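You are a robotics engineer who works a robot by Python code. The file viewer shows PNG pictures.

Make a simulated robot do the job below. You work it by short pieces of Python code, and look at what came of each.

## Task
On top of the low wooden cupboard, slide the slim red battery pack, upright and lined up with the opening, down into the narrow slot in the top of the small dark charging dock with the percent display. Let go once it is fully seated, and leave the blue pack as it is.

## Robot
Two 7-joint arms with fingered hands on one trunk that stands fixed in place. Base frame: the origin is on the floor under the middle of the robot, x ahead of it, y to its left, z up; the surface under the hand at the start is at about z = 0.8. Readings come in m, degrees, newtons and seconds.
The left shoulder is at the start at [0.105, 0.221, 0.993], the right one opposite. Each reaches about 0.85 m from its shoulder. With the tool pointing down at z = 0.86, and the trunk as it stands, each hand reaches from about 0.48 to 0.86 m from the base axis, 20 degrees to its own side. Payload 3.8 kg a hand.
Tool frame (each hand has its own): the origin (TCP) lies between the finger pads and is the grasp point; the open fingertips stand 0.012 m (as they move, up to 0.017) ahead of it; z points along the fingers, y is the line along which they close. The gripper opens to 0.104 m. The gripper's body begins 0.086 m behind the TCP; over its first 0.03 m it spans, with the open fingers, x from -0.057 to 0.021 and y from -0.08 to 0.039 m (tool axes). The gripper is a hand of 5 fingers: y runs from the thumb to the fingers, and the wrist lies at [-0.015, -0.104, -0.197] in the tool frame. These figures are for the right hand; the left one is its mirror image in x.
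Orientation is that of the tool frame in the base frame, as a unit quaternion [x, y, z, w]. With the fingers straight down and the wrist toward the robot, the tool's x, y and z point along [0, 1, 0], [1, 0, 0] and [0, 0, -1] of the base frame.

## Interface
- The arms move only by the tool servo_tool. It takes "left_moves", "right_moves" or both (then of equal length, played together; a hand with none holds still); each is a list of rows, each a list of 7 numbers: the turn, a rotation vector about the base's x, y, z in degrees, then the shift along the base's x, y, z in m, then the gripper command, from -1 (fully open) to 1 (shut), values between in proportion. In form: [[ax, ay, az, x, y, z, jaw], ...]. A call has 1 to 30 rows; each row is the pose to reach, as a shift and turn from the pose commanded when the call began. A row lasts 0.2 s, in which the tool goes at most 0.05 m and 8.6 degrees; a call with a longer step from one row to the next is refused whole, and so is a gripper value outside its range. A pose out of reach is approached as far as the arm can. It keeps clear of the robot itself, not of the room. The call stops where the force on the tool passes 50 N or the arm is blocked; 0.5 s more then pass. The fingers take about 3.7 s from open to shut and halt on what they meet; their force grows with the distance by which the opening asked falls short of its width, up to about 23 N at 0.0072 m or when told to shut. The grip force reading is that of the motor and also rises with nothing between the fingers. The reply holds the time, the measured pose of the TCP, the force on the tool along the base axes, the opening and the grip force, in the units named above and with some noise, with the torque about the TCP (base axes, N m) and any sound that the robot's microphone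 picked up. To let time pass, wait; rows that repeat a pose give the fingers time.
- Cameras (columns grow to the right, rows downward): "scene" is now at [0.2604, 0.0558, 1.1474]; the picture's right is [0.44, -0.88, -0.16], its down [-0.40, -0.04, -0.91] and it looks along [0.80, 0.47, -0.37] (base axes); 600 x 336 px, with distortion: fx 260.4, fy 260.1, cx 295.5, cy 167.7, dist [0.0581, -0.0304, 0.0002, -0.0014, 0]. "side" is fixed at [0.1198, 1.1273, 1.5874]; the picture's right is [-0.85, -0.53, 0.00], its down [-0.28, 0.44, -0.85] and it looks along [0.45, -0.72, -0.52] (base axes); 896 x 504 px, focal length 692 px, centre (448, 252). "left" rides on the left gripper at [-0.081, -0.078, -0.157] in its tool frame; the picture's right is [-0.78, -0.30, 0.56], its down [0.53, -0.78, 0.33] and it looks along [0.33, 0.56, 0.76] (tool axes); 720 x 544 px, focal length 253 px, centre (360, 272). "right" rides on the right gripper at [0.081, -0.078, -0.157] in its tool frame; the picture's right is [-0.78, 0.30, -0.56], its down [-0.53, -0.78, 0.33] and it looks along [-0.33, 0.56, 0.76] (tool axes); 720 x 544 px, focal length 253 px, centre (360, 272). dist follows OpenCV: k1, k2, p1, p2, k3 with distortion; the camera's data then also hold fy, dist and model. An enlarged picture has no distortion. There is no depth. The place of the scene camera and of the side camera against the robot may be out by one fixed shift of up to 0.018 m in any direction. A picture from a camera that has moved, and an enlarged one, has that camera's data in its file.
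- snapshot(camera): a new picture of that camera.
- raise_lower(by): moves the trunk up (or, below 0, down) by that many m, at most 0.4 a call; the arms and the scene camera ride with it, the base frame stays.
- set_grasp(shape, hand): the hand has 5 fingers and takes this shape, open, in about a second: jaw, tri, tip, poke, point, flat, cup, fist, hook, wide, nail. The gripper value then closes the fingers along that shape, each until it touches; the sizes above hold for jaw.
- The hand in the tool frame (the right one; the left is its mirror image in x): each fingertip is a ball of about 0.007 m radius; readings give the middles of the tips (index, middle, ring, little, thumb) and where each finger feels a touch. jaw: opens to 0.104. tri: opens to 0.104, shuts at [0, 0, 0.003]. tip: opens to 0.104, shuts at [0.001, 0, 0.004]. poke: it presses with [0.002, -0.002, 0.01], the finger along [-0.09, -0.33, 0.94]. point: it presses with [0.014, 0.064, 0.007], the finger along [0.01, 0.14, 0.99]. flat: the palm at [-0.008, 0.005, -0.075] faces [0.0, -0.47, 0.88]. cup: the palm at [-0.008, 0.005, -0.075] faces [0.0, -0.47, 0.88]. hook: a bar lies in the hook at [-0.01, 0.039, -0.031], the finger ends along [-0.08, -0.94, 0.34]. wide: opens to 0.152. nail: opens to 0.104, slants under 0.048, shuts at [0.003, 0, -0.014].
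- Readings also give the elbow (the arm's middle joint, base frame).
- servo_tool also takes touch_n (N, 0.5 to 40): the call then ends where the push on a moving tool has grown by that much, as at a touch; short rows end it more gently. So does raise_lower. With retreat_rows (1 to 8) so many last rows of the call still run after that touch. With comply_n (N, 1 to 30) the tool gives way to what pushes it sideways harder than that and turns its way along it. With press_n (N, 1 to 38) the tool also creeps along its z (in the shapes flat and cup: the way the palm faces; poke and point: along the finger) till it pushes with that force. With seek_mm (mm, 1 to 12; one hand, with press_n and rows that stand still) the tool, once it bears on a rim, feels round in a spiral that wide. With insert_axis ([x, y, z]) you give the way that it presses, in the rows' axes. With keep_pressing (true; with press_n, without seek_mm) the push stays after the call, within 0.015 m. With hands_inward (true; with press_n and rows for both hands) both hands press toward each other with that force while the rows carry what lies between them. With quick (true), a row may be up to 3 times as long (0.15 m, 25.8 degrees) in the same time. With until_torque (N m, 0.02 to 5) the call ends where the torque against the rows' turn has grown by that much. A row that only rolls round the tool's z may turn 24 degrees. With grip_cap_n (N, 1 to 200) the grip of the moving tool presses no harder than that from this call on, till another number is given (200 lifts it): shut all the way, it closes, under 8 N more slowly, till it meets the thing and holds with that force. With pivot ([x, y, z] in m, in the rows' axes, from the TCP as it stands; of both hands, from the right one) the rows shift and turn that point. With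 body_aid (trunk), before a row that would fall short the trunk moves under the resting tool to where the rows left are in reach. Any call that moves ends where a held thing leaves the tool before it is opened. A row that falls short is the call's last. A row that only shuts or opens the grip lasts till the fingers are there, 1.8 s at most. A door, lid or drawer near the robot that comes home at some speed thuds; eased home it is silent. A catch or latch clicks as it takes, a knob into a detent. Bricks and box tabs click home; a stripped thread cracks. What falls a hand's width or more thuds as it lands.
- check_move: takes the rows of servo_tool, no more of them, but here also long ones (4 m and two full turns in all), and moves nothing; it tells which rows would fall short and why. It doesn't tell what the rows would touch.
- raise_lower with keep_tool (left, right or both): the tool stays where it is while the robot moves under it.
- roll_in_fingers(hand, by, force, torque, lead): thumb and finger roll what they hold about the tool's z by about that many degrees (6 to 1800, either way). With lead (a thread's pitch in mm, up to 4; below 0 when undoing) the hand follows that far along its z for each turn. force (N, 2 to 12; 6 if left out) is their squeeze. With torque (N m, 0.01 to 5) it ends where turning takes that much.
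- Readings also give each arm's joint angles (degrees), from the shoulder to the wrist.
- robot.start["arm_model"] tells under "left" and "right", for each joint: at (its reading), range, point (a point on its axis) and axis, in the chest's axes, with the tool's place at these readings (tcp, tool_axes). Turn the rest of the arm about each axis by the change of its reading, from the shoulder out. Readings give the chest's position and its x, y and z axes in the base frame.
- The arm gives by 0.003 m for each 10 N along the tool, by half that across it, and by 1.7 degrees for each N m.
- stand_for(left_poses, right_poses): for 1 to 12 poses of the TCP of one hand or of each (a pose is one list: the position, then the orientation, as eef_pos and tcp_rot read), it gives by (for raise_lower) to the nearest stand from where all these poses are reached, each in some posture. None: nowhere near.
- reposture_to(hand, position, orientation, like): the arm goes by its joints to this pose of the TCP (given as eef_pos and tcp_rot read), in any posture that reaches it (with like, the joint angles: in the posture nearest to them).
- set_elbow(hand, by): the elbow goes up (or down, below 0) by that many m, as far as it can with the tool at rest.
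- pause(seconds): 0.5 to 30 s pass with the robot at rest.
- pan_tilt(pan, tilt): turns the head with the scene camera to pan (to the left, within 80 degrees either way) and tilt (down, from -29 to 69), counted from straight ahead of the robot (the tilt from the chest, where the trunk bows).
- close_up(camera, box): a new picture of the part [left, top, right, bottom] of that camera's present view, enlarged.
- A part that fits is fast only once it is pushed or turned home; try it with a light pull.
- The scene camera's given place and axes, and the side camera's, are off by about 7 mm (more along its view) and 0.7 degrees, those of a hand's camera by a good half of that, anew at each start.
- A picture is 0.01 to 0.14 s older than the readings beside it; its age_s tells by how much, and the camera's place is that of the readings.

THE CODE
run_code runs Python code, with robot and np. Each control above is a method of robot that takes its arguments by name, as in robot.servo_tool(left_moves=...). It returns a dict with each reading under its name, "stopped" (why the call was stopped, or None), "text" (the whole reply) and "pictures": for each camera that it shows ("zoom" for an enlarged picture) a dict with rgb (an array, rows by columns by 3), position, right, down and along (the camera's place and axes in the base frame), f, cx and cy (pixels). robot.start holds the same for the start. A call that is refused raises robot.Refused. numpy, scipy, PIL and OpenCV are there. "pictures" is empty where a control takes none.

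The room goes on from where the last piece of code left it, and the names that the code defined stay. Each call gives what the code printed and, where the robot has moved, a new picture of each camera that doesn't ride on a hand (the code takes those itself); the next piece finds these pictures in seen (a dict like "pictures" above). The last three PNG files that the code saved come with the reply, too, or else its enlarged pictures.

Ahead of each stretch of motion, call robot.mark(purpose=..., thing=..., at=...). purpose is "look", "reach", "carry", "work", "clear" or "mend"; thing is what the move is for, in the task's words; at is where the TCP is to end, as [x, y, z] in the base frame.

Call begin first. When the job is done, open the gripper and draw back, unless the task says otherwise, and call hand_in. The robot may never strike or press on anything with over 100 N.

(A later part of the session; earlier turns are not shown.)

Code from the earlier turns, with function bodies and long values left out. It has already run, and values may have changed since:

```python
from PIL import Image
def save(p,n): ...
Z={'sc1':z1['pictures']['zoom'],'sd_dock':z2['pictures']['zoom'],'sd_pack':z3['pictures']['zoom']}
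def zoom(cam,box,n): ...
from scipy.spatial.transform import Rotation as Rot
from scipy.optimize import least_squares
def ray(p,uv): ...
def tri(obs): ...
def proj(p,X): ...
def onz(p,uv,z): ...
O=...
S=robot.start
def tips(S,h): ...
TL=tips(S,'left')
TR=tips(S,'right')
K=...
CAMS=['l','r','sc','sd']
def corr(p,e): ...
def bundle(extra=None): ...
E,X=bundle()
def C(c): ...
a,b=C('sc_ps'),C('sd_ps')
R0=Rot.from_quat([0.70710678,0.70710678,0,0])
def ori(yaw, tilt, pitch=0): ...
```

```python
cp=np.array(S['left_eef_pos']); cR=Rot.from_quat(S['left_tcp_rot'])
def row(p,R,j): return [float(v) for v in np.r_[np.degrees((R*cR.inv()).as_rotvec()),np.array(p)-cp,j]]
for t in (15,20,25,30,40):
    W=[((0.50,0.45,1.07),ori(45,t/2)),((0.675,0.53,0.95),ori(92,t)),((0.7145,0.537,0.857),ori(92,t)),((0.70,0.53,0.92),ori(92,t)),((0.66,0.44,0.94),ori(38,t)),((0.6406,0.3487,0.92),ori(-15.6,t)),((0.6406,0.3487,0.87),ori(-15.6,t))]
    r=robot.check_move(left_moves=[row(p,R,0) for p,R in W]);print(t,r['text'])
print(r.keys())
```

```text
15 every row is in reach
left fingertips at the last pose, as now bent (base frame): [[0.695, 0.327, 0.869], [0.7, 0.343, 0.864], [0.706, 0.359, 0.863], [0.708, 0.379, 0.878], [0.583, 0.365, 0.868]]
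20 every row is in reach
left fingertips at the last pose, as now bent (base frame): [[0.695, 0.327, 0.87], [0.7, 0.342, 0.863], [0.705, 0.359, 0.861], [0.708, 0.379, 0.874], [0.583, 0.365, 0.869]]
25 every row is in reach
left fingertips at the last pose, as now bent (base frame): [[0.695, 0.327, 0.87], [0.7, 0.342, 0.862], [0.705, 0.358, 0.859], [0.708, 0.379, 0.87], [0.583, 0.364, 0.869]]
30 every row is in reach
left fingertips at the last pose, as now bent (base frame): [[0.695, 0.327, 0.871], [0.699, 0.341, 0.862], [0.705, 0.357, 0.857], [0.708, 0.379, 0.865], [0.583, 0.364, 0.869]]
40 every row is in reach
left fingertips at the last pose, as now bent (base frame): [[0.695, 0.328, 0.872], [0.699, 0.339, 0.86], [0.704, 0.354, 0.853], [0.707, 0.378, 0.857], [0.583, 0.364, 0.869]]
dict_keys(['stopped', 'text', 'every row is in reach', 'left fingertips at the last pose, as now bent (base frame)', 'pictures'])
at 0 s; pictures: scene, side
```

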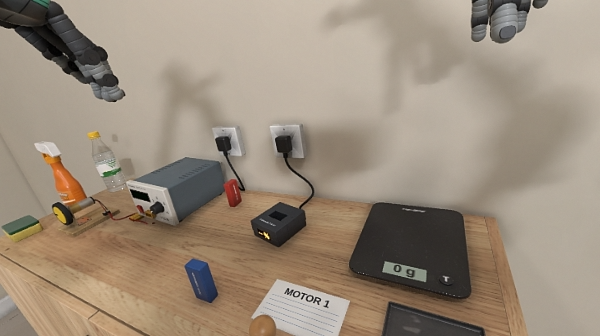

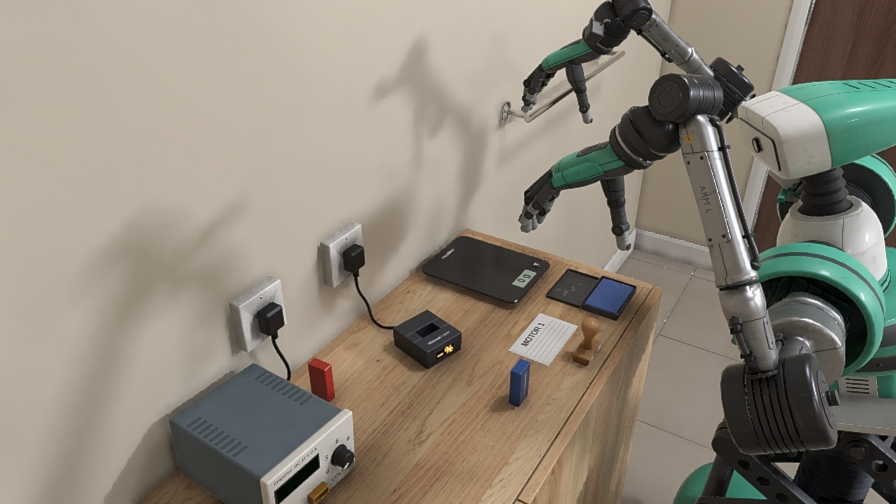

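```python
from scipy.spatial.transform import Slerp
from math import comb
def jaw(w): return float(np.clip(1-2*w/0.104,-1,1))
cj=-1.0
def bez(P,s):
    n=len(P)-1;return sum(comb(n,i)*(1-s)**(n-i)*s**i*np.array(P[i]) for i in range(n+1))
def ease(t): return t*t*(3-2*t)
def plan(ctrl,R,j,n,rspan=(0,1)):
    sl=Slerp([0,1],Rot.concatenate([cR,R]));out=[]
    for i in range(1,n+1):
        t=i/n;u=np.clip((t-rspan[0])/(rspan[1]-rspan[0]),0,1)
        out.append((bez([cp]+list(ctrl),ease(t)),sl(ease(u)),cj+(j-cj)*min(1,t*1.2)))
    return out
def show(r):
    print('stopped',r['stopped'])
    print('\n'.join(l for l in r['text'].split('\n') if not l.startswith('right_')))
def go(W,**kw):
    global cp,cR,cj,last
    r=robot.servo_tool(left_moves=[row(*w) for w in W],**kw);last=r
    cp,cR,cj=np.array(W[-1][0]),W[-1][1],W[-1][2]
    show(r);return r
RG=ori(92,25)
pre=np.array([0.690,0.536,0.918])
W=plan([(0.53,0.47,1.10),(0.655,0.535,0.995),pre],RG,jaw(0.056),20,(0,0.92))
print(robot.check_move(left_moves=[row(*w) for w in W])['text'])
robot.mark(purpose='reach',thing='red battery pack',at=[0.716,0.537,0.858])
r=robot.set_grasp(shape='tri',hand='left');print(r['left_fingertips'])
r=go(W)
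l=robot.snapshot(camera='left')['pictures']['left'];save(l,'a.png')
```

```text
every row is in reach
left fingertips at the last pose, as now bent (base frame): [[0.694, 0.595, 0.918], [0.679, 0.595, 0.91], [0.662, 0.596, 0.907], [0.641, 0.592, 0.918], [0.693, 0.478, 0.917]]
[[-0.0082, 0.0575, 0.0029], [0.0089, 0.0587, 0.0039], [0.0255, -0.008, -0.0508], [0.0362, -0.0091, -0.0553], [-0.0002, -0.0596, 0.0012]]
stopped None
time_s: 5.3
left_eef_pos: [0.6894, 0.5369, 0.9174]
left_tcp_rot: [-0.017, 0.976, 0.002, 0.215]
left_contact_force: [0.2, -0.9, 0.8]
left_moment: [-0.04, -0.01, 0.0]
left_gripper_width: 0.0558
left_finger_force: 0.0
left_shape: tri
left_fingertips: [[-0.0086, 0.0347, 0.0039], [0.0091, 0.0349, 0.004], [0.0256, -0.0074, -0.0557], [0.0357, -0.0078, -0.0619], [0.0002, -0.0363, 0.0035]]
left_joint angles: [-24.7, 132.5, 30.2, 69.8, 82.2, -67.5, 116.3]
left_elbow: [0.2691, 0.4261, 1.1235]
left joints allow a turn about the tool's z of: [70.0, -40.0]
trunk travel left (down, up): [-0.093, 0.363]
chest position: [0.068, 0.0004, 1.0051]
chest axes: [[0.9418, 0.0, -0.3362], [0.0, 1.0, -0.0001], [0.3362, 0.0001, 0.9418]]
head pan, tilt: [28.2, 4.8]
at 5 s; pictures: scene, side, a.png
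```

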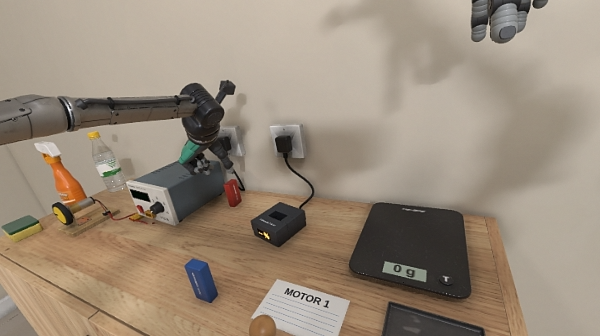

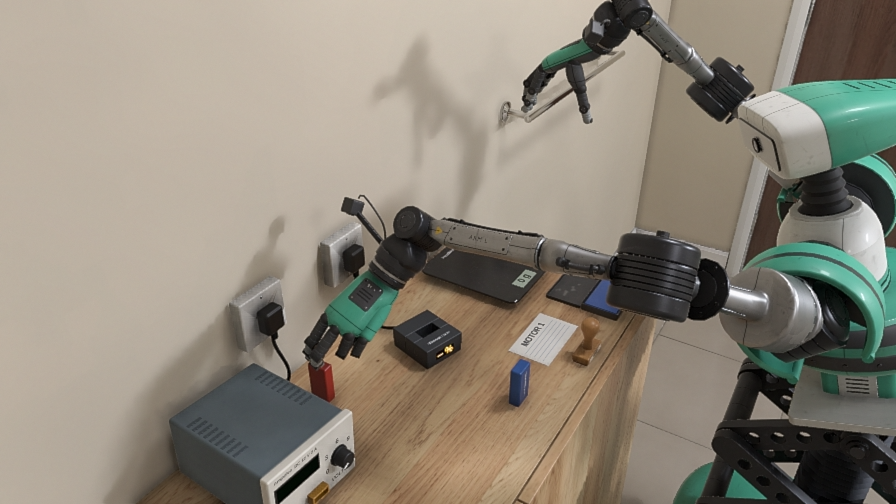

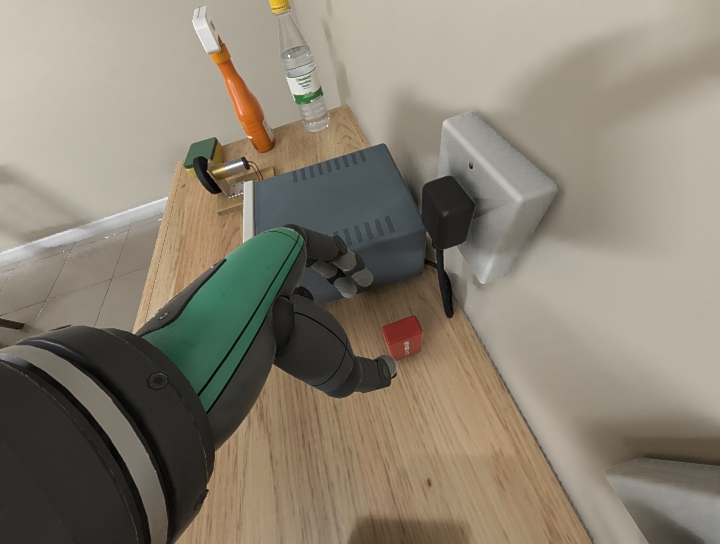

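```python
import cv2
Z['l_full1']=l
Z['l_pack']=zoom('left',[345,295,455,378],'a')
def boxpts(c,R,dims):
    return np.array([np.array(c)+R.apply(np.array([sx,sy,sz])*np.array(dims)/2) for sz in(1,-1) for sx,sy in((1,1),(1,-1),(-1,-1),(-1,1))])
ED=[(0,1),(1,2),(2,3),(3,0),(4,5),(5,6),(6,7),(7,4),(0,4),(1,5),(2,6),(3,7)]
def overlay(p,boxes,n):
    im=np.ascontiguousarray(p['rgb']).astype(np.uint8).copy()
    for B,col in boxes:
        uv=proj(p,B)
        for i,j in ED: cv2.line(im,tuple(int(v*16) for v in uv[i]),tuple(int(v*16) for v in uv[j]),col,1,cv2.LINE_AA,4)
    Image.fromarray(im).save(n+'.png')
PB=boxpts([0.7145,0.5372,0.837],Rot.from_euler('z',2,degrees=True),[0.034,0.018,0.068])
overlay(C('l_pack'),[(PB,(0,255,0))],'b')
print(proj(C('l_full1'),X['knot']),proj(C('l_full1'),[0.776,0.5747,0.9964]))
Z['l_knot']=zoom('left',[375,440,485,523],'c')
print(proj(C('l_knot'),X['knot']))
```

```text
left {'position': array([0.7004, 0.461 , 1.0946]), 'right': array([ 0.9483, -0.2637, -0.1767]), 'down': array([-0.3174, -0.79  , -0.5246]), 'along': array([-0.0013,  0.5535, -0.8328]), 'f': 1655.9, 'cx': 98.2, 'cy': -150.2, 'age_s': 0.03} (544, 720, 3)
[426.8235 485.972 ] [467.3983 169.088 ]
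left {'position': array([0.7004, 0.461 , 1.0946]), 'right': array([ 0.9483, -0.2637, -0.1767]), 'down': array([-0.3174, -0.79  , -0.5246]), 'along': array([-0.0013,  0.5535, -0.8328]), 'f': 1655.9, 'cx': -98.2, 'cy': -1099.3, 'age_s': 0.03} (544, 720, 3)
[339.1639 301.1594]
at 5 s; pictures: a.png, b.png, c.png
```

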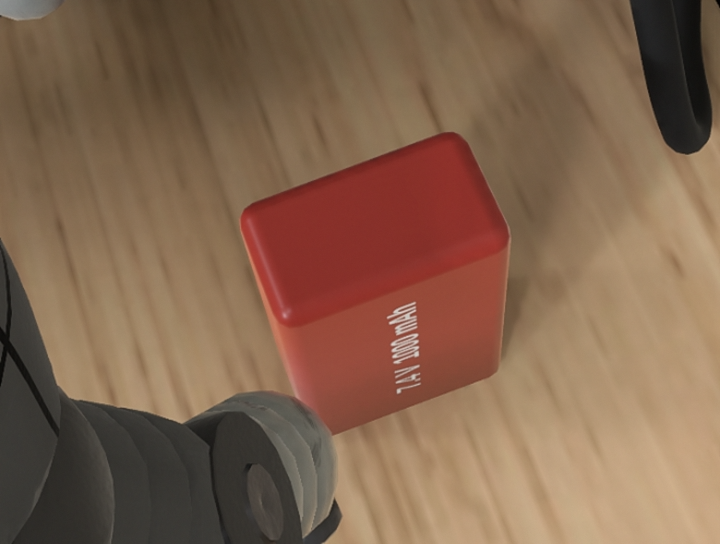

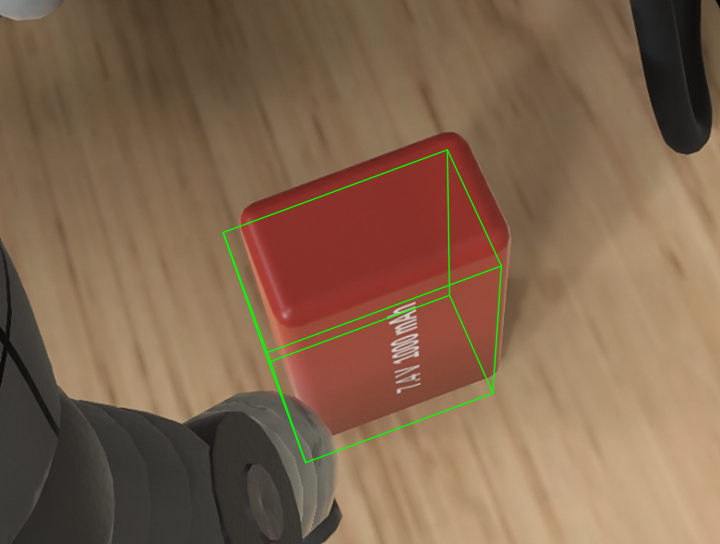

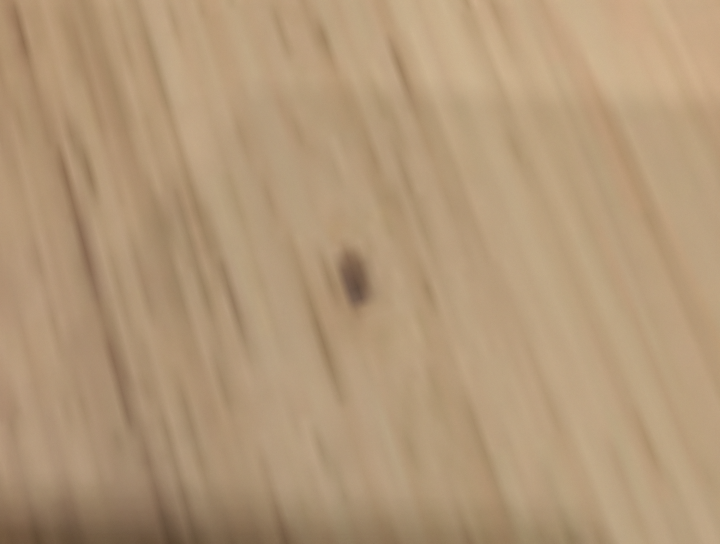

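```python
O['l_knot']=dict(knot=(354,278))
O['l_pack']=dict(pFL=(243,212),pBL=(454,131),pBR=(510,240),pFR=(285,324),qBR=(498,374))
T1=tips(last,'left')
Z['sd_t1']=zoom('side',[260,325,400,404],'a');print(proj(C('sd_t1'),T1))
Z['sc_t1']=zoom('scene',[180,135,270,185],'b');print(proj(C('sc_t1'),T1))
Z['l_t1']=zoom('left',[300,150,510,309],'c');print(proj(C('l_t1'),T1), proj(C('l_pack'),T1[4]))
```

```text
side {'position': array([0.1198, 1.1273, 1.5874]), 'right': array([-0.8475, -0.5309,  0.    ]), 'down': array([-0.2761,  0.4407, -0.8541]), 'along': array([ 0.4534, -0.7238, -0.5201]), 'f': 4417.1, 'cx': 1200.8, 'cy': -465.7, 'age_s': 0.043} (504, 896, 3)
[[319.5243 205.5168]
 [377.7239 254.3298]
 [616.1561  43.8013]
 [659.4786  54.2173]
 [538.3958  57.9247]]
scene {'position': array([0.2604, 0.0558, 1.1474]), 'right': array([ 0.4445, -0.8816, -0.1586]), 'down': array([-0.4047, -0.0397, -0.9136]), 'along': array([ 0.7992,  0.4703, -0.3744]), 'f': 1729.5, 'cx': 763.4, 'cy': 217.0, 'age_s': 0.039} (332, 600, 3)
[[207.8659 218.5997]
 [184.8032 252.6372]
 [157.9961 182.7352]
 [133.6554 192.1593]
 [337.407  241.2012]]
left {'position': array([0.7004, 0.461 , 1.0946]), 'right': array([ 0.9483, -0.2637, -0.1767]), 'down': array([-0.3174, -0.79  , -0.5246]), 'along': array([-0.0013,  0.5535, -0.8328]), 'f': 865.6, 'cx': 206.0, 'cy': 417.4, 'age_s': 0.03} (544, 720, 3)
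[[ 217.9711  453.9567]
 [ 162.9064  490.0067]
 [ -45.537   640.6087]
 [-111.5749  663.2828]
 [ 287.8408  758.2652]] [254.7621 501.8781]
at 5 s; pictures: a.png, b.png, c.png
```

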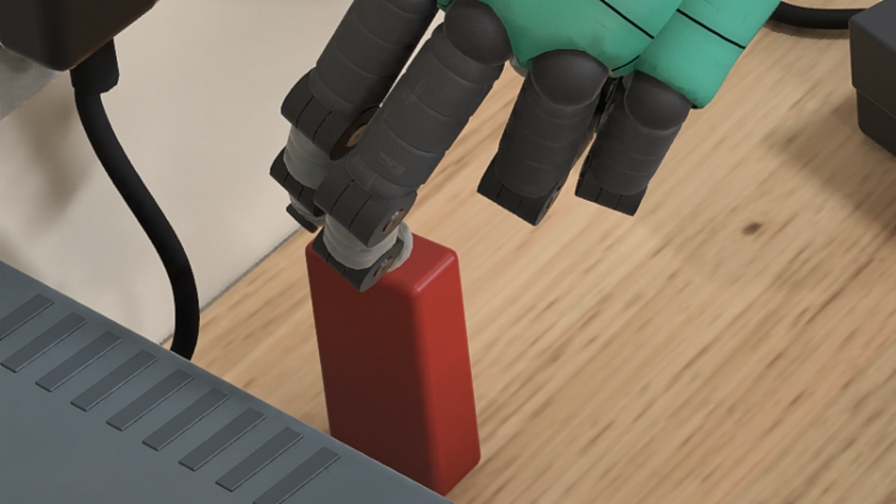

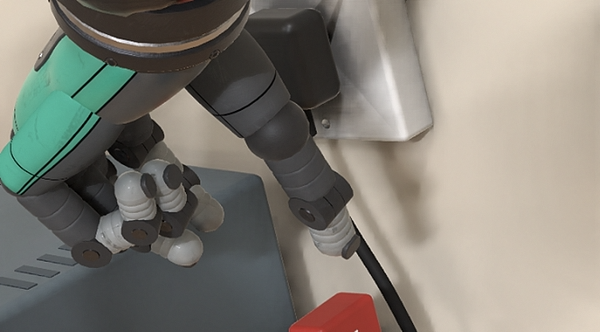

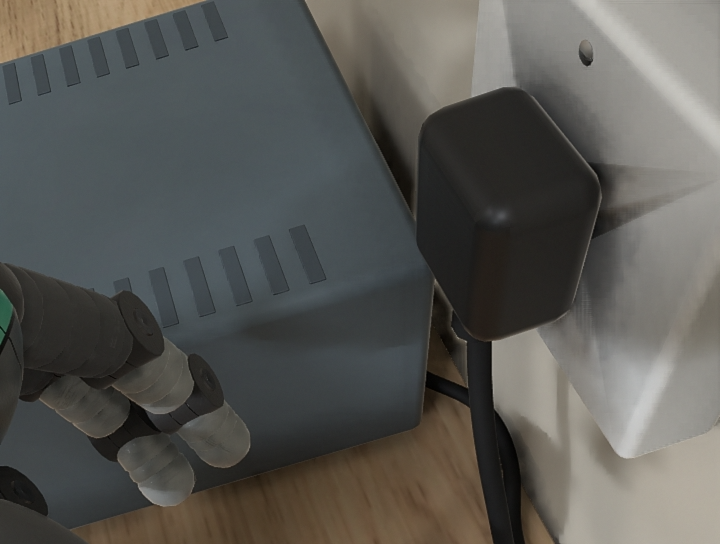

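```python
def intool(p,S):
    R=Rot.from_quat(S['left_tcp_rot']);return R.inv().apply(p['position']-np.array(S['left_eef_pos'])),R.inv().apply(p['right']),R.inv().apply(p['along'])
print(intool(Z['l_f'],S));print(intool(Z['l_t1'],last))
for i in range(3):
    s=robot.snapshot(camera='left');print(s['pictures']['left']['position'],s['pictures']['left']['along'],[k for k in s if k!='pictures'],s.get('left_eef_pos'))
print(last['left_tcp_rot'],cR.as_quat(),cp)
```

```text
(array([-0.079 , -0.0785, -0.1568]), array([-0.7776, -0.295 ,  0.5553]), array([0.3327, 0.5564, 0.7614]))
(array([-0.082 , -0.0768, -0.157 ]), array([-0.7772, -0.2953,  0.5557]), array([0.3332, 0.5561, 0.7614]))
[0.7004 0.461  1.0946] [-0.0013  0.5535 -0.8328] ['stopped', 'text', 'taken'] None
[0.7004 0.461  1.0946] [-0.0013  0.5535 -0.8328] ['stopped', 'text', 'taken'] None
[0.7004 0.461  1.0946] [-0.0013  0.5535 -0.8328] ['stopped', 'text', 'taken'] None
[-0.017, 0.976, 0.002, 0.215] [-0.017   0.9761  0.0038  0.2164] [0.69  0.536 0.918]
at 5 s; pictures: none, as the robot has not moved
```

```python
MOUNT=np.array([-0.0807,-0.0777,-0.1567])
def camM(p):
    M=np.array([p['right'],p['down'],p['along']]).T;U,_,Vt=np.linalg.svd(M);return Rot.from_matrix(U@Vt)
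Rm=Rot.concatenate([Rot.from_quat(S['left_tcp_rot']).inv()*camM(Z['l_f']),Rot.from_quat(last['left_tcp_rot']).inv()*camM(Z['l_t1'])]).mean()
def toolpose(p):
    R=camM(p)*Rm.inv();return p['position']-R.apply(MOUNT),R
def tips2(p,S):
    t,R=toolpose(p);return t+R.apply(np.array(S['left_fingertips']))
S1=last
TL=tips2(Z['l_f'],S);T1=tips2(Z['l_t1'],S1)
K=[('sd_lh',TL[4],(661,428)),('sd_lh',TL[2],(179,343)),('sd_lh',TL[1],(212,331)),('sd_rh',TR[4],(616,409)),('sd_rh',TR[0],(231,341)),
('l_f',TL[0],(447,268)),('l_f',TL[1],(362,330)),('l_f',TL[2],(262,374)),('l_th',TL[4],(425,320)),
('l_t1',T1[0],(222,441)),('l_t1',T1[1],(166,479)),('l_pack',T1[4],(274,455)),('sc_t1',T1[0],(208,216)),('sc_t1',T1[1],(187,250)),('sc_t1',T1[4],(335,238))]
O['l_f']=dict(scr=(27,11));O['l_t1']=dict(scr=(586,52),v1=(327,280),v2=(311,284));O['sc_ps']=dict(scr=(303,42));O['sd_ps']=dict(scr=(373,149))
O['sd_pack'].update(v1=(51,207),v2=(65,215))
E,X=bundle()
for c in E: print(c,E[c][:3],np.degrees(E[c][3:]))
for k in X: print(k,X[k])
print(toolpose(Z['l_t1'])[0],cp)
```

```text
l_dock sFR [ 0.0004 -0.001 ]
sc_dock sFR [-0.0013  0.0008]
sc_dock sFL [-0.0009  0.0002]
tip sd_lh [ 0.0013 -0.0006]
tip sd_lh [0.0001 0.0004]
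tip sd_lh [-0.0005 -0.0003]
tip sd_rh [ 0.0006 -0.0011]
tip sd_rh [-0.0003 -0.    ]
tip l_f [0.0002 0.0003]
tip l_f [ 0.0007 -0.0003]
tip l_f [0.0003 0.0006]
tip l_th [-0.0007 -0.0006]
tip l_t1 [0.0006 0.0003]
tip l_t1 [ 0.0008 -0.0001]
tip l_pack [-0.0004  0.0019]
tip sc_t1 [-0.0003 -0.    ]
tip sc_t1 [-0.0011 -0.0001]
tip sc_t1 [0.0005 0.    ]
cost 30.250446013058426
l [-0.0034  0.     -0.0028] [ 0.3325 -0.2992 -0.1337]
r [ 0.0077  0.0038 -0.0016] [-0.1431  0.2488 -0.0087]
sc [-0.0012  0.0113 -0.0089] [ 0.0849 -0.1609 -0.4333]
sd [0.0007 0.011  0.0002] [-0.3074  0.2866  0.2846]
BL [0.6953 0.3755 0.8402]
BR [0.674  0.2995 0.8401]
FL [0.6095 0.3996 0.8405]
FR [0.5885 0.3231 0.8402]
c1 [0.5175 0.2841 0.8026]
c2 [0.5175 0.1566 0.8027]
c3 [0.4413 0.1568 0.8026]
c4 [0.4413 0.2843 0.8026]
d1 [0.5956 0.12   0.819 ]
d2 [0.5956 0.0599 0.8191]
d3 [0.5716 0.0596 0.8189]
d4 [0.5715 0.1201 0.8189]
knot [0.6955 0.4231 0.8013]
l1 [0.4882 0.2764 0.803 ]
l2 [0.4883 0.1643 0.8028]
l3 [0.4548 0.1644 0.8026]
pBL [0.7323 0.5481 0.8698]
pBR [0.7329 0.5309 0.8696]
pFL [0.6992 0.5469 0.8697]
pFR [0.6999 0.5297 0.8693]
qBR [0.7324 0.5308 0.8025]
qFR [0.6999 0.5302 0.8016]
sBL [0.6575 0.3658 0.8401]
sBR [0.6469 0.3271 0.8404]
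sFL [0.6365 0.3717 0.8401]
sFR [0.626  0.3328 0.8404]
scr [0.7781 0.5761 0.9958]
v1 [0.7416 0.6214 0.9064]
v2 [0.737  0.6219 0.9065]
[0.6903 0.5378 0.9182] [0.69  0.536 0.918]
at 5 s; pictures: none, as the robot has not moved
```

```python
cp=cp+np.array([0,0.0015,0])
G=np.array([0.7144,0.5393,0.858])
robot.mark(purpose='reach',thing='red battery pack',at=list(G))
W=plan([(0.708,0.5393,0.89),G],RG,jaw(0.034),8)
W+=[(G,RG,jaw(0.026)),(G,RG,jaw(0.019)),(G,RG,1.0),(G,RG,1.0)]
r=go(W,grip_cap_n=18)
Z['l_g']=zoom('left',[300,260,460,381],'a')
Z['sc_g']=zoom('scene',[190,162,280,212],'b')
Z['sd_g']=zoom('side',[260,325,400,404],'c')
```

```text
stopped None
time_s: 9.1
left_eef_pos: [0.7152, 0.54, 0.8584]
left_tcp_rot: [-0.016, 0.976, 0.003, 0.215]
left_contact_force: [0.1, -0.1, 0.2]
left_mean force: [-0.07, 0.04, 0.1]
left_moment: [0.0, 0.02, -0.01]
left_gripper_width: 0.0181
left_finger_force: 17.7
left_shape: tri
left_fingertips: [[-0.0086, 0.0151, 0.0039], [0.0092, 0.0171, 0.0029], [0.0249, -0.0054, -0.0643], [0.036, -0.0071, -0.0692], [-0.0009, -0.0126, 0.002]]
left_touch: [[-0.0085, 0.0105, 0.0031], [0.0098, 0.0111, 0.0035], -, -, [-0.0015, -0.008, 0.0024]]
left_joint angles: [-35.3, 135.6, 31.2, 63.6, 82.6, -61.3, 119.1]
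left_elbow: [0.2997, 0.417, 1.0965]
left joints allow a turn about the tool's z of: [70.0, -30.0]
trunk travel left (down, up): [-0.093, 0.363]
chest position: [0.068, 0.0004, 1.0051]
chest axes: [[0.9418, 0.0, -0.3362], [0.0, 1.0, -0.0001], [0.3362, 0.0001, 0.9418]]
head pan, tilt: [28.2, 4.8]
left {'position': array([0.7247, 0.4629, 1.0335]), 'right': array([ 0.9478, -0.264 , -0.179 ]), 'down': array([-0.319 , -0.7884, -0.526 ]), 'along': array([-0.0023,  0.5556, -0.8315]), 'f': 1137.4, 'cx': 270.1, 'cy': 54.0, 'age_s': 0.047} (544, 720, 3)
scene {'position': array([0.2604, 0.0558, 1.1474]), 'right': array([ 0.4446, -0.8816, -0.1586]), 'down': array([-0.4047, -0.0397, -0.9136]), 'along': array([ 0.7991,  0.4703, -0.3744]), 'f': 1729.5, 'cx': 698.1, 'cy': 37.8, 'age_s': 0.023} (332, 600, 3)
side {'position': array([0.1198, 1.1273, 1.5874]), 'right': array([-0.8475, -0.5309,  0.    ]), 'down': array([-0.2761,  0.4407, -0.8541]), 'along': array([ 0.4534, -0.7238, -0.5201]), 'f': 4417.1, 'cx': 1200.8, 'cy': -465.7, 'age_s': 0.027} (504, 896, 3)
at 9 s; pictures: scene, side, a.png, b.png, c.png
```

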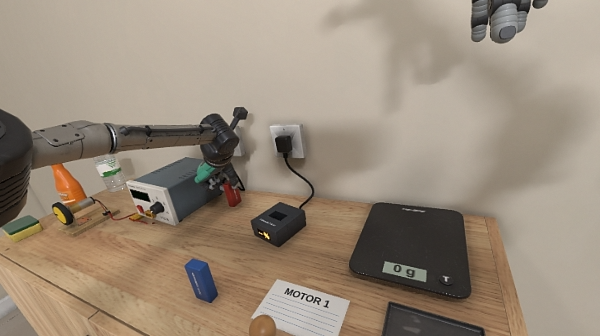

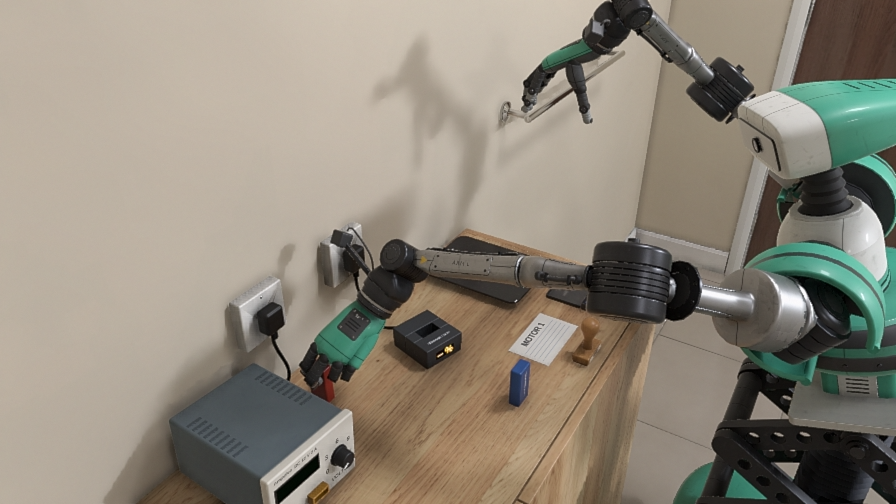

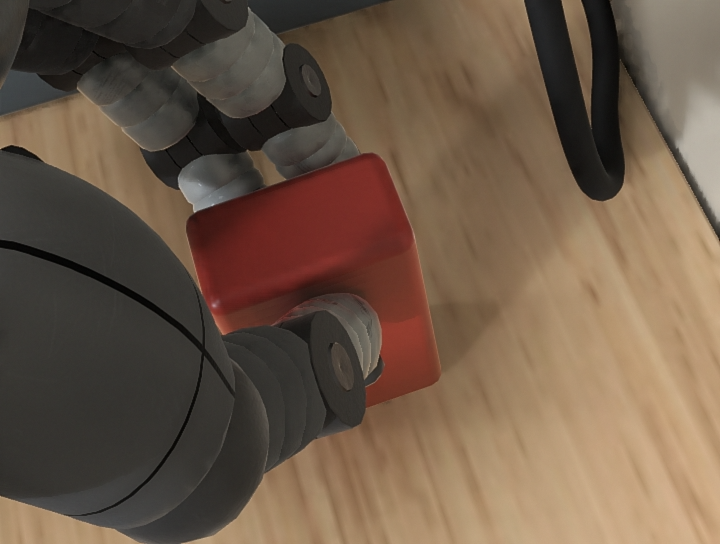

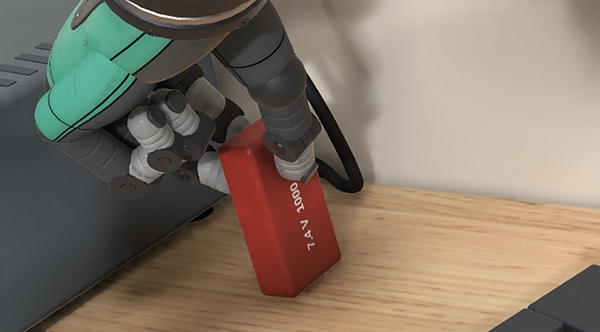

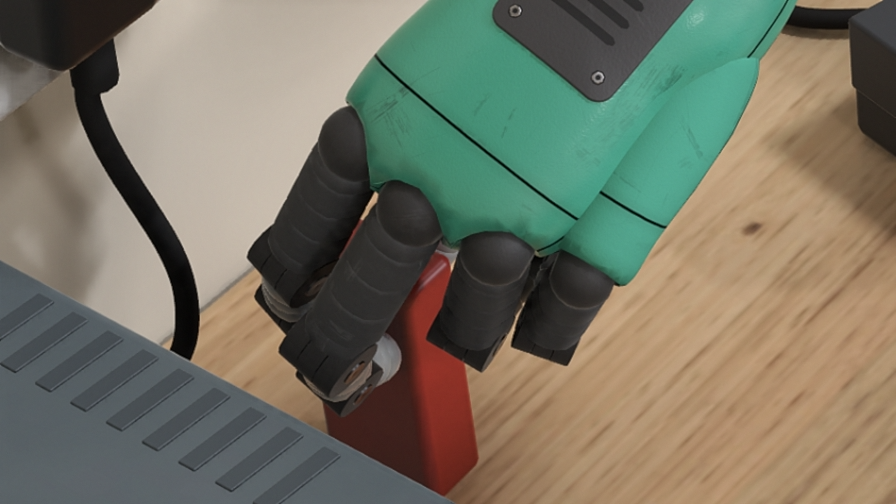

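```python
S2=last
PB=boxpts([0.716,0.5389,0.8356],Rot.from_euler('z',2,degrees=True),[0.035,0.019,0.069])
for c,n in(('l_g','a'),('sc_g','b'),('l_pack','c')): overlay(C(c),[(PB,(0,255,0))],n)
```

```text
at 9 s; pictures: a.png, b.png, c.png
```

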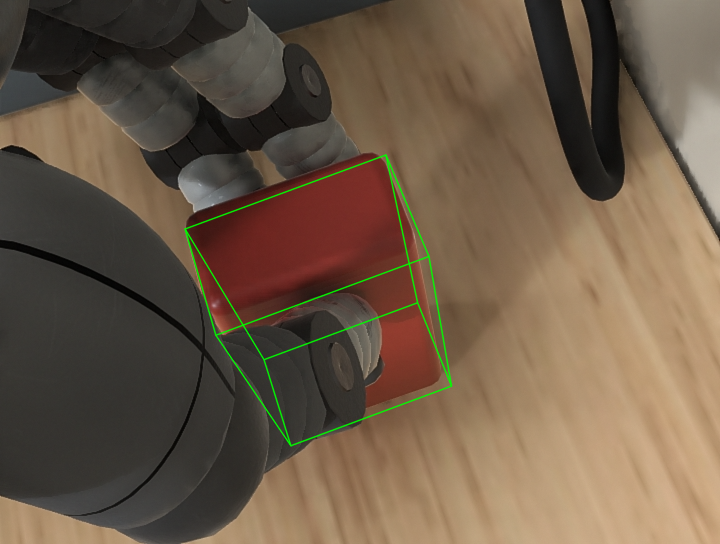

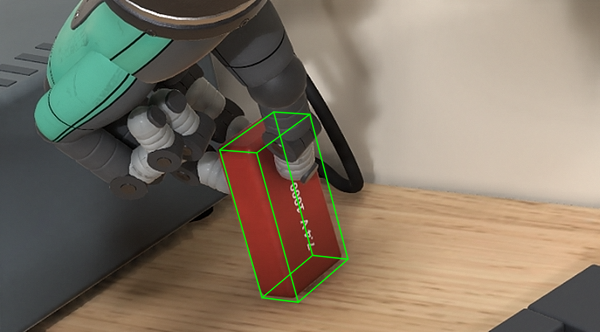

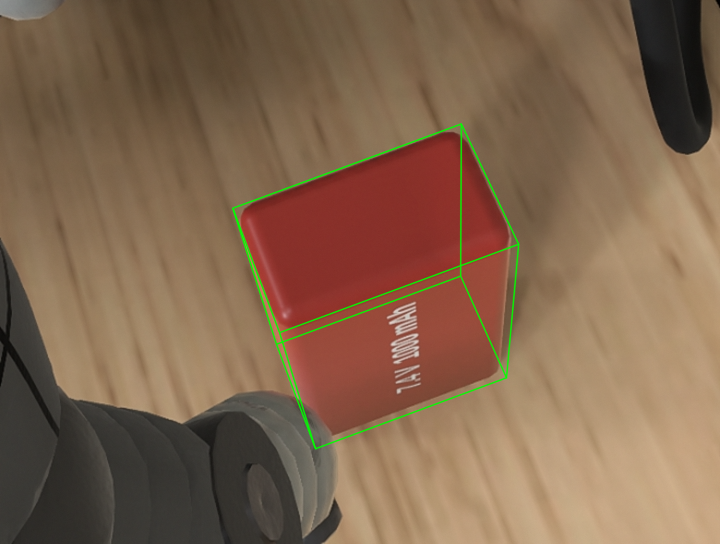

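```python
RI=ori(-15.7,25)
H=np.array([0.6417,0.3511,0.910])
W=plan([(0.713,0.5393,0.925),(0.66,0.49,0.945),(0.6417,0.3511,0.955),H],RI,1.0,27,(0.14,0.96))
rows=np.array([row(*w) for w in W]);print(np.linalg.norm(np.diff(rows[:,:3],axis=0),axis=1).max(),np.linalg.norm(np.diff(rows[:,3:6],axis=0),axis=1).max())
t=robot.check_move(left_moves=rows.tolist())['text'];print(t)
assert 'every row is in reach' in t
robot.mark(purpose='carry',thing='red battery pack',at=list(H))
r=go(W)
S3=last
Z['l_h']=zoom('left',[290,255,490,406],'a')
Z['sc_h']=zoom('scene',[205,165,355,249],'b')
Z['sd_h']=zoom('side',[340,270,520,371],'c')
```

```text
7.284491937594801 0.017226465597625272
every row is in reach
left fingertips at the last pose, as now bent (base frame): [[0.653, 0.337, 0.911], [0.659, 0.353, 0.904], [0.649, 0.4, 0.958], [0.651, 0.412, 0.958], [0.629, 0.352, 0.909]]
stopped None
time_s: 15.0
left_eef_pos: [0.6426, 0.3491, 0.9107]
left_tcp_rot: [0.778, 0.59, -0.172, 0.132]
left_contact_force: [-1.1, -0.1, -0.7]
left_moment: [-0.02, -0.02, 0.03]
left_gripper_width: 0.018
left_finger_force: 17.9
left_shape: tri
left_fingertips: [[-0.0095, 0.0147, 0.0029], [0.009, 0.0147, 0.0036], [0.0251, -0.0058, -0.0653], [0.0367, -0.0062, -0.0698], [-0.0009, -0.0126, 0.002]]
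left_touch: [[-0.0089, 0.0106, 0.0025], [0.0086, 0.0105, 0.0026], -, -, [-0.0014, -0.0087, 0.0019]]
left_joint angles: [-33.9, 116.5, 53.1, 73.5, 136.7, -58.8, -10.6]
left_elbow: [0.2363, 0.4718, 1.0671]
left joints allow a turn about the tool's z of: [50.0, -110.0]
trunk travel left (down, up): [-0.093, 0.363]
chest position: [0.0681, 0.0005, 1.0051]
chest axes: [[0.9417, -0.0001, -0.3364], [0.0, 1.0, -0.0002], [0.3364, 0.0002, 0.9417]]
head pan, tilt: [28.2, 4.8]
left {'position': array([0.5652, 0.3643, 1.0857]), 'right': array([-0.5366, -0.8251, -0.1766]), 'down': array([-0.6558,  0.5394, -0.528 ]), 'along': array([ 0.531 , -0.1676, -0.8307]), 'f': 910.8, 'cx': 252.0, 'cy': 61.4, 'age_s': 0.049} (544, 720, 3)
scene {'position': array([0.2606, 0.0559, 1.1474]), 'right': array([ 0.4445, -0.8816, -0.1586]), 'down': array([-0.4048, -0.0397, -0.9135]), 'along': array([ 0.7991,  0.4703, -0.3745]), 'f': 1033.3, 'cx': 360.2, 'cy': 10.6, 'age_s': 0.025} (332, 600, 3)
side {'position': array([0.1198, 1.1273, 1.5874]), 'right': array([-0.8475, -0.5309,  0.    ]), 'down': array([-0.2761,  0.4407, -0.8541]), 'along': array([ 0.4534, -0.7238, -0.5201]), 'f': 3446.4, 'cx': 537.6, 'cy': -89.0, 'age_s': 0.029} (504, 896, 3)
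at 15 s; pictures: scene, side, a.png, b.png, c.png
```

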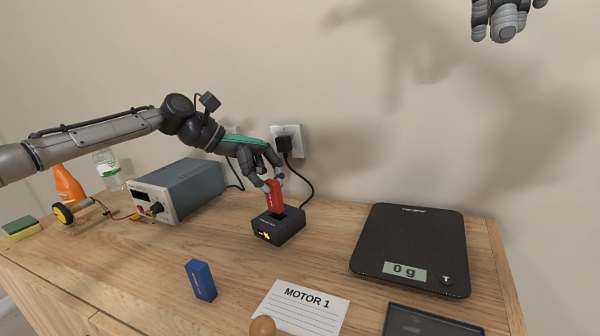

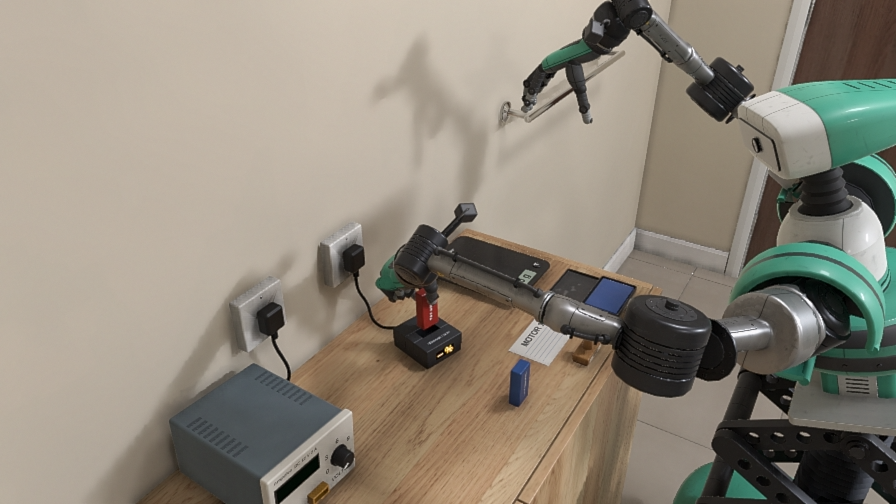

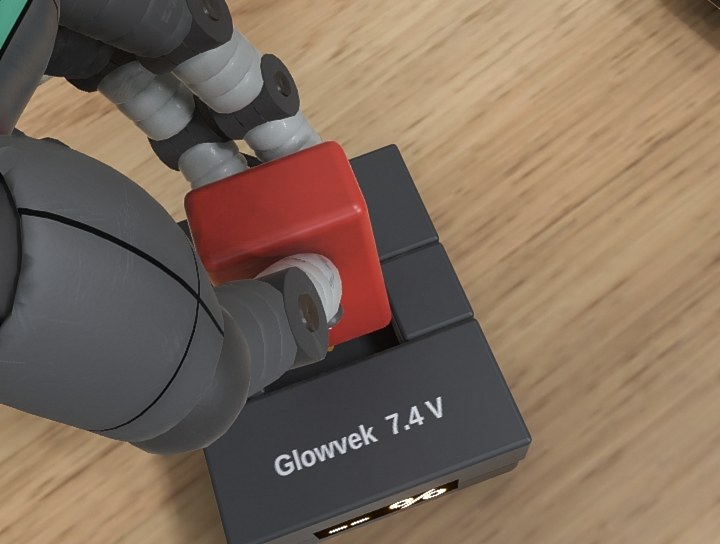

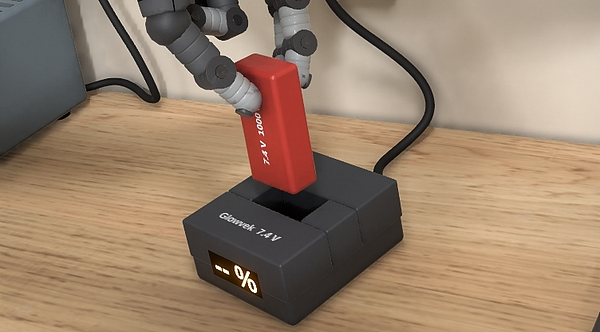

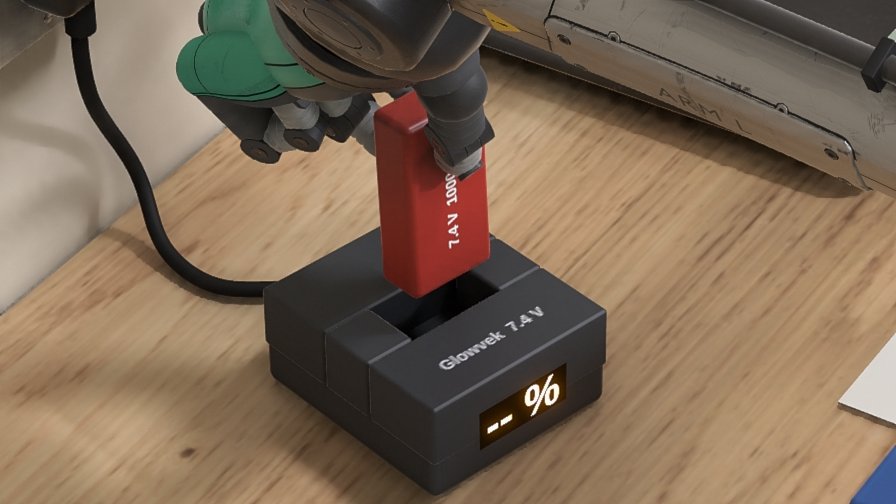

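```python
Z['r_h']=zoom('right',[0,100,170,228],'a')
Z['sc_h2']=zoom('scene',[230,172,326,225],'b')
Z['sd_h2']=zoom('side',[372,282,484,345],'c')
O['l_h']=dict(BR=(396,143),FR=(531,440))
E,X=bundle()
for c in E: print(c,E[c][:3],np.degrees(E[c][3:]))
for k in ('BL','BR','FR','FL','sBL','sBR','sFR','sFL','knot'): print(k,X[k])
print(proj(C('l_h'),np.array([X['BR'],X['FR'],X['sFR']])))
```

```text
right {'position': array([0.5007, 0.0959, 1.2921]), 'right': array([ 0.2966, -0.7759,  0.5568]), 'down': array([-0.7775, -0.5347, -0.331 ]), 'along': array([ 0.5545, -0.3347, -0.7619]), 'f': 1071.5, 'cx': 1524.7, 'cy': 729.4, 'age_s': 0.029} (544, 720, 3)
scene {'position': array([0.2606, 0.0559, 1.1474]), 'right': array([ 0.4445, -0.8816, -0.1586]), 'down': array([-0.4048, -0.0397, -0.9135]), 'along': array([ 0.7991,  0.4703, -0.3745]), 'f': 1632.4, 'cx': 408.7, 'cy': -26.8, 'age_s': 0.025} (332, 600, 3)
side {'position': array([0.1198, 1.1273, 1.5874]), 'right': array([-0.8475, -0.5309,  0.    ]), 'down': array([-0.2761,  0.4407, -0.8541]), 'along': array([ 0.4534, -0.7238, -0.5201]), 'f': 5538.9, 'cx': 608.0, 'cy': -240.0, 'age_s': 0.029} (504, 896, 3)
l_dock sFR [ 0.0004 -0.001 ]
sc_dock sFR [-0.0012  0.0008]
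sc_dock sFL [-0.0009  0.0002]
tip sd_lh [ 0.0013 -0.0006]
tip sd_lh [0.0001 0.0004]
tip sd_lh [-0.0005 -0.0003]
tip sd_rh [ 0.0006 -0.0009]
tip sd_rh [-0.0003  0.0001]
tip l_f [0.0001 0.0003]
tip l_f [ 0.0006 -0.0003]
tip l_f [0.0003 0.0006]
tip l_th [-0.0008 -0.0006]
tip l_t1 [0.0006 0.0002]
tip l_t1 [ 0.0008 -0.0001]
tip l_pack [-0.0005  0.0018]
tip sc_t1 [-0.0004  0.    ]
tip sc_t1 [-0.0011 -0.    ]
tip sc_t1 [0.0005 0.0001]
cost 30.574380211433542
l [-0.0034  0.0001 -0.0028] [ 0.3467 -0.2982 -0.1532]
r [ 0.008   0.0038 -0.0016] [-0.1409  0.2397 -0.0163]
sc [-0.0011  0.0113 -0.009 ] [ 0.0839 -0.1636 -0.4478]
sd [0.0008 0.0113 0.0002] [-0.2894  0.283   0.2853]
BL [0.6954 0.3755 0.8402]
BR [0.6741 0.2993 0.8401]
FR [0.5886 0.323  0.8402]
FL [0.6096 0.3995 0.8405]
sBL [0.6576 0.3657 0.8402]
sBR [0.647  0.327  0.8404]
sFR [0.6261 0.3327 0.8404]
sFL [0.6366 0.3716 0.8401]
knot [0.6955 0.4231 0.8013]
[[395.4417 143.6973]
 [531.7288 439.585 ]
 [405.806  338.2201]]
at 15 s; pictures: a.png, b.png, c.png
```

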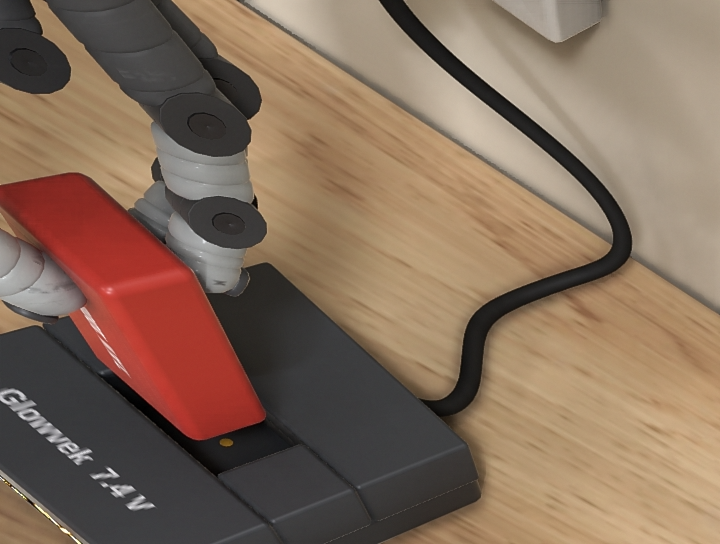

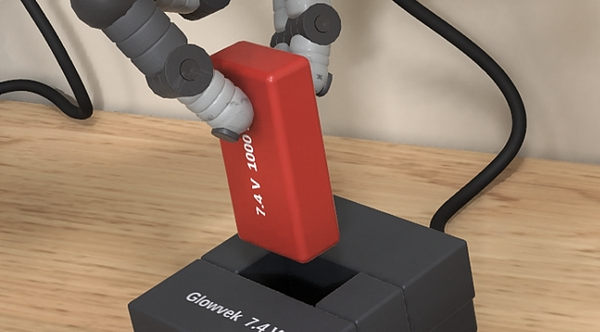

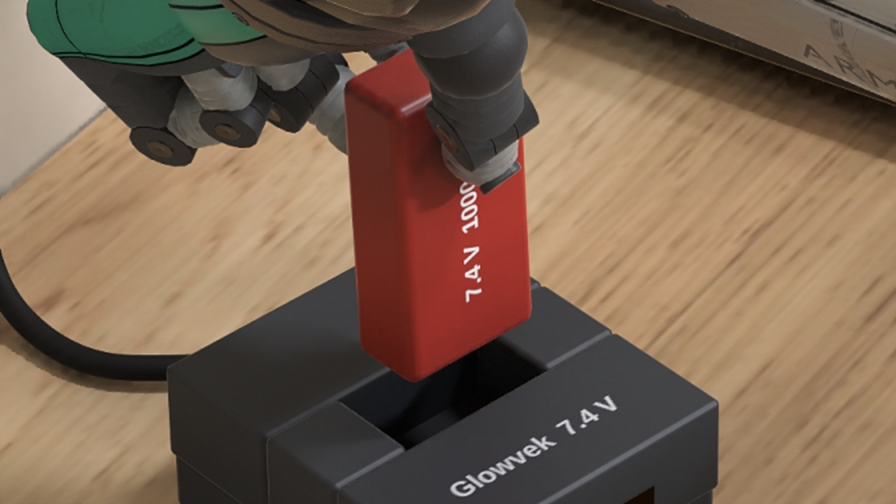

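```python
from scipy.spatial import ConvexHull
def redmask(p):
    a=np.asarray(p['rgb']).astype(float)
    m=((a[...,0]>1.9*a[...,1])&(a[...,0]>1.9*a[...,2])&(a[...,0]>55)).astype(np.uint8)
    m=cv2.morphologyEx(m,cv2.MORPH_OPEN,np.ones((3,3),np.uint8))
    n,lab,st,_=cv2.connectedComponentsWithStats(m);return (lab==1+np.argmax(st[1:,4])).astype(np.uint8)
def outline(p,excl=()):
    m=redmask(p);c=max(cv2.findContours(m,cv2.RETR_EXTERNAL,cv2.CHAIN_APPROX_NONE)[0],key=len)
    h=cv2.convexHull(c);pts=c[:,0,:].astype(float)
    keep=[q for q in pts if cv2.pointPolygonTest(h,(float(q[0]),float(q[1])),True)<2.0 and 2<q[0]<m.shape[1]-3 and 2<q[1]<m.shape[0]-3 and not any(b[0]<q[0]<b[2] and b[1]<q[1]<b[3] for b in excl)]
    return np.array(keep)[::3]+0.5
ii=np.arange(120)+0.5;ph=np.arccos(1-2*ii/120);th=np.pi*(1+5**.5)*ii
SPH=np.c_[np.cos(th)*np.sin(ph),np.sin(th)*np.sin(ph),np.cos(ph)]
def sil(p,c,R,dims,rad):
    B=boxpts(c,R,np.array(dims)-2*rad);return proj(p,(B[:,None,:]+rad*SPH[None]).reshape(-1,3))
RD=Rot.from_euler('z',-15.66,degrees=True)
SC=np.mean([X[k] for k in('BL','BR','FR','FL')],axis=0);print('dock centre',SC,'slot',np.mean([X['s'+k] for k in('BL','BR','FR','FL')],axis=0))
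def fitpack(views,x0,fixdims=False):
    D=[(C(c),outline(Z[c],ex)) for c,ex in views]
    def res(x):
        R=RD*Rot.from_rotvec(x[3:6]);c=SC+RD.apply(x[:3]);r=[]
        for p,pts in D:
            eq=ConvexHull(sil(p,c,R,x[6:9],x[9])).equations
            d=(c-p['position'])@p['along'];r+=list(((pts@eq[:,:2].T+eq[:,2]).max(1)+0.5)*d/p['f']/0.0003)
        r+=list((x[6:]-x0[6:])/(0.000005 if fixdims else 0.001))
        return np.array(r)
    s=least_squares(res,x0,x_scale=[.001]*3+[.02]*3+[.001]*4,loss='soft_l1',diff_step=None)
    x=s.x;R=Rot.from_rotvec(x[3:6])
    print('centre(dock frame)',x[:3],'rot deg',np.degrees(x[3:6]),'dims',x[6:],'rms mm',np.sqrt(np.mean(s.fun**2))*.3)
    print('bottom centre',x[:3]+R.apply([0,0,-x[8]/2]))
    return x,D
def drawfit(x,D,names):
    for (p,pts),n in zip(D,names):
        im=np.ascontiguousarray(p['rgb']).astype(np.uint8).copy()
        uv=sil(p,SC+RD.apply(x[:3]),RD*Rot.from_rotvec(x[3:6]),x[6:9],x[9]);h=uv[ConvexHull(uv).vertices]
        cv2.polylines(im,[((h-.5)*16).astype(np.int32)],True,(0,255,0),1,cv2.LINE_AA,4)
        for q in pts: im[int(q[1]),int(q[0])]=(255,255,0)
        B=boxpts(SC,RD,[0.0216,0.040,0])[:4];cv2.polylines(im,[((proj(p,B)-.5)*16).astype(np.int32)],True,(0,255,255),1,cv2.LINE_AA,4)
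        Image.fromarray(im).save(n+'.png')
x0=np.array([0,0,0.048,0,0,0,0.018,0.035,0.069,0.002])
V=[('l_h',[(200,250,345,360)]),('sc_h2',[(190,55,260,150)]),('sd_h2',[(405,0,540,175)]),('r_h',[(0,195,100,325)])]
xp,D=fitpack(V,x0);drawfit(xp,D,'abc')
for i in range(4): fitpack(V[:i]+V[i+1:],xp,True)
# floor of slot from the two contacts
for z in (0.812,0.816,0.818,0.820,0.822):
    print(z,RD.inv().apply(onz(C('r_dock'),(268,251),z)-SC),RD.inv().apply(onz(C('r_dock'),(300.5,280),z)-SC))
```

```text
dock centre [0.6419 0.3493 0.8402] slot [0.6418 0.3492 0.8402]
centre(dock frame) [ 0.0001 -0.0003  0.0478] rot deg [-0.5416  1.8285 -0.3855] dims [0.019  0.0348 0.0701 0.0031] rms mm 0.17584438240870523
bottom centre [-0.001  -0.0006  0.0128]
centre(dock frame) [ 0.0002 -0.0003  0.0479] rot deg [-0.4953  1.8592 -0.3202] dims [0.019  0.0348 0.0701 0.0031] rms mm 0.1612237841865065
bottom centre [-0.001  -0.0006  0.0129]
centre(dock frame) [ 0.0002 -0.0003  0.0477] rot deg [-0.6093  1.8484 -0.4308] dims [0.019  0.0348 0.0701 0.0031] rms mm 0.16549197453725756
bottom centre [-0.001  -0.0007  0.0127]
centre(dock frame) [ 0.0001 -0.0004  0.0479] rot deg [-0.8357  1.9277 -0.4432] dims [0.019  0.0348 0.0701 0.0031] rms mm 0.17892117422160211
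bottom centre [-0.0011 -0.001   0.0129]
centre(dock frame) [ 0.     -0.0003  0.048 ] rot deg [-0.4386  1.6887 -0.5226] dims [0.019  0.0348 0.0701 0.0031] rms mm 0.14898651352779588
bottom centre [-0.001  -0.0005  0.0129]
0.812 [ 0.0013  0.0149 -0.0282] [ 0.0012  0.0055 -0.0282]
0.816 [ 0.0007  0.0124 -0.0242] [ 0.0006  0.0031 -0.0242]
0.818 [ 0.0004  0.0111 -0.0222] [ 0.0004  0.0019 -0.0222]
0.82 [ 0.0002  0.0099 -0.0202] [ 0.0001  0.0006 -0.0202]
0.822 [-0.0001  0.0086 -0.0182] [-0.0002 -0.0006 -0.0182]
at 15 s; pictures: a.png, b.png, c.png
```

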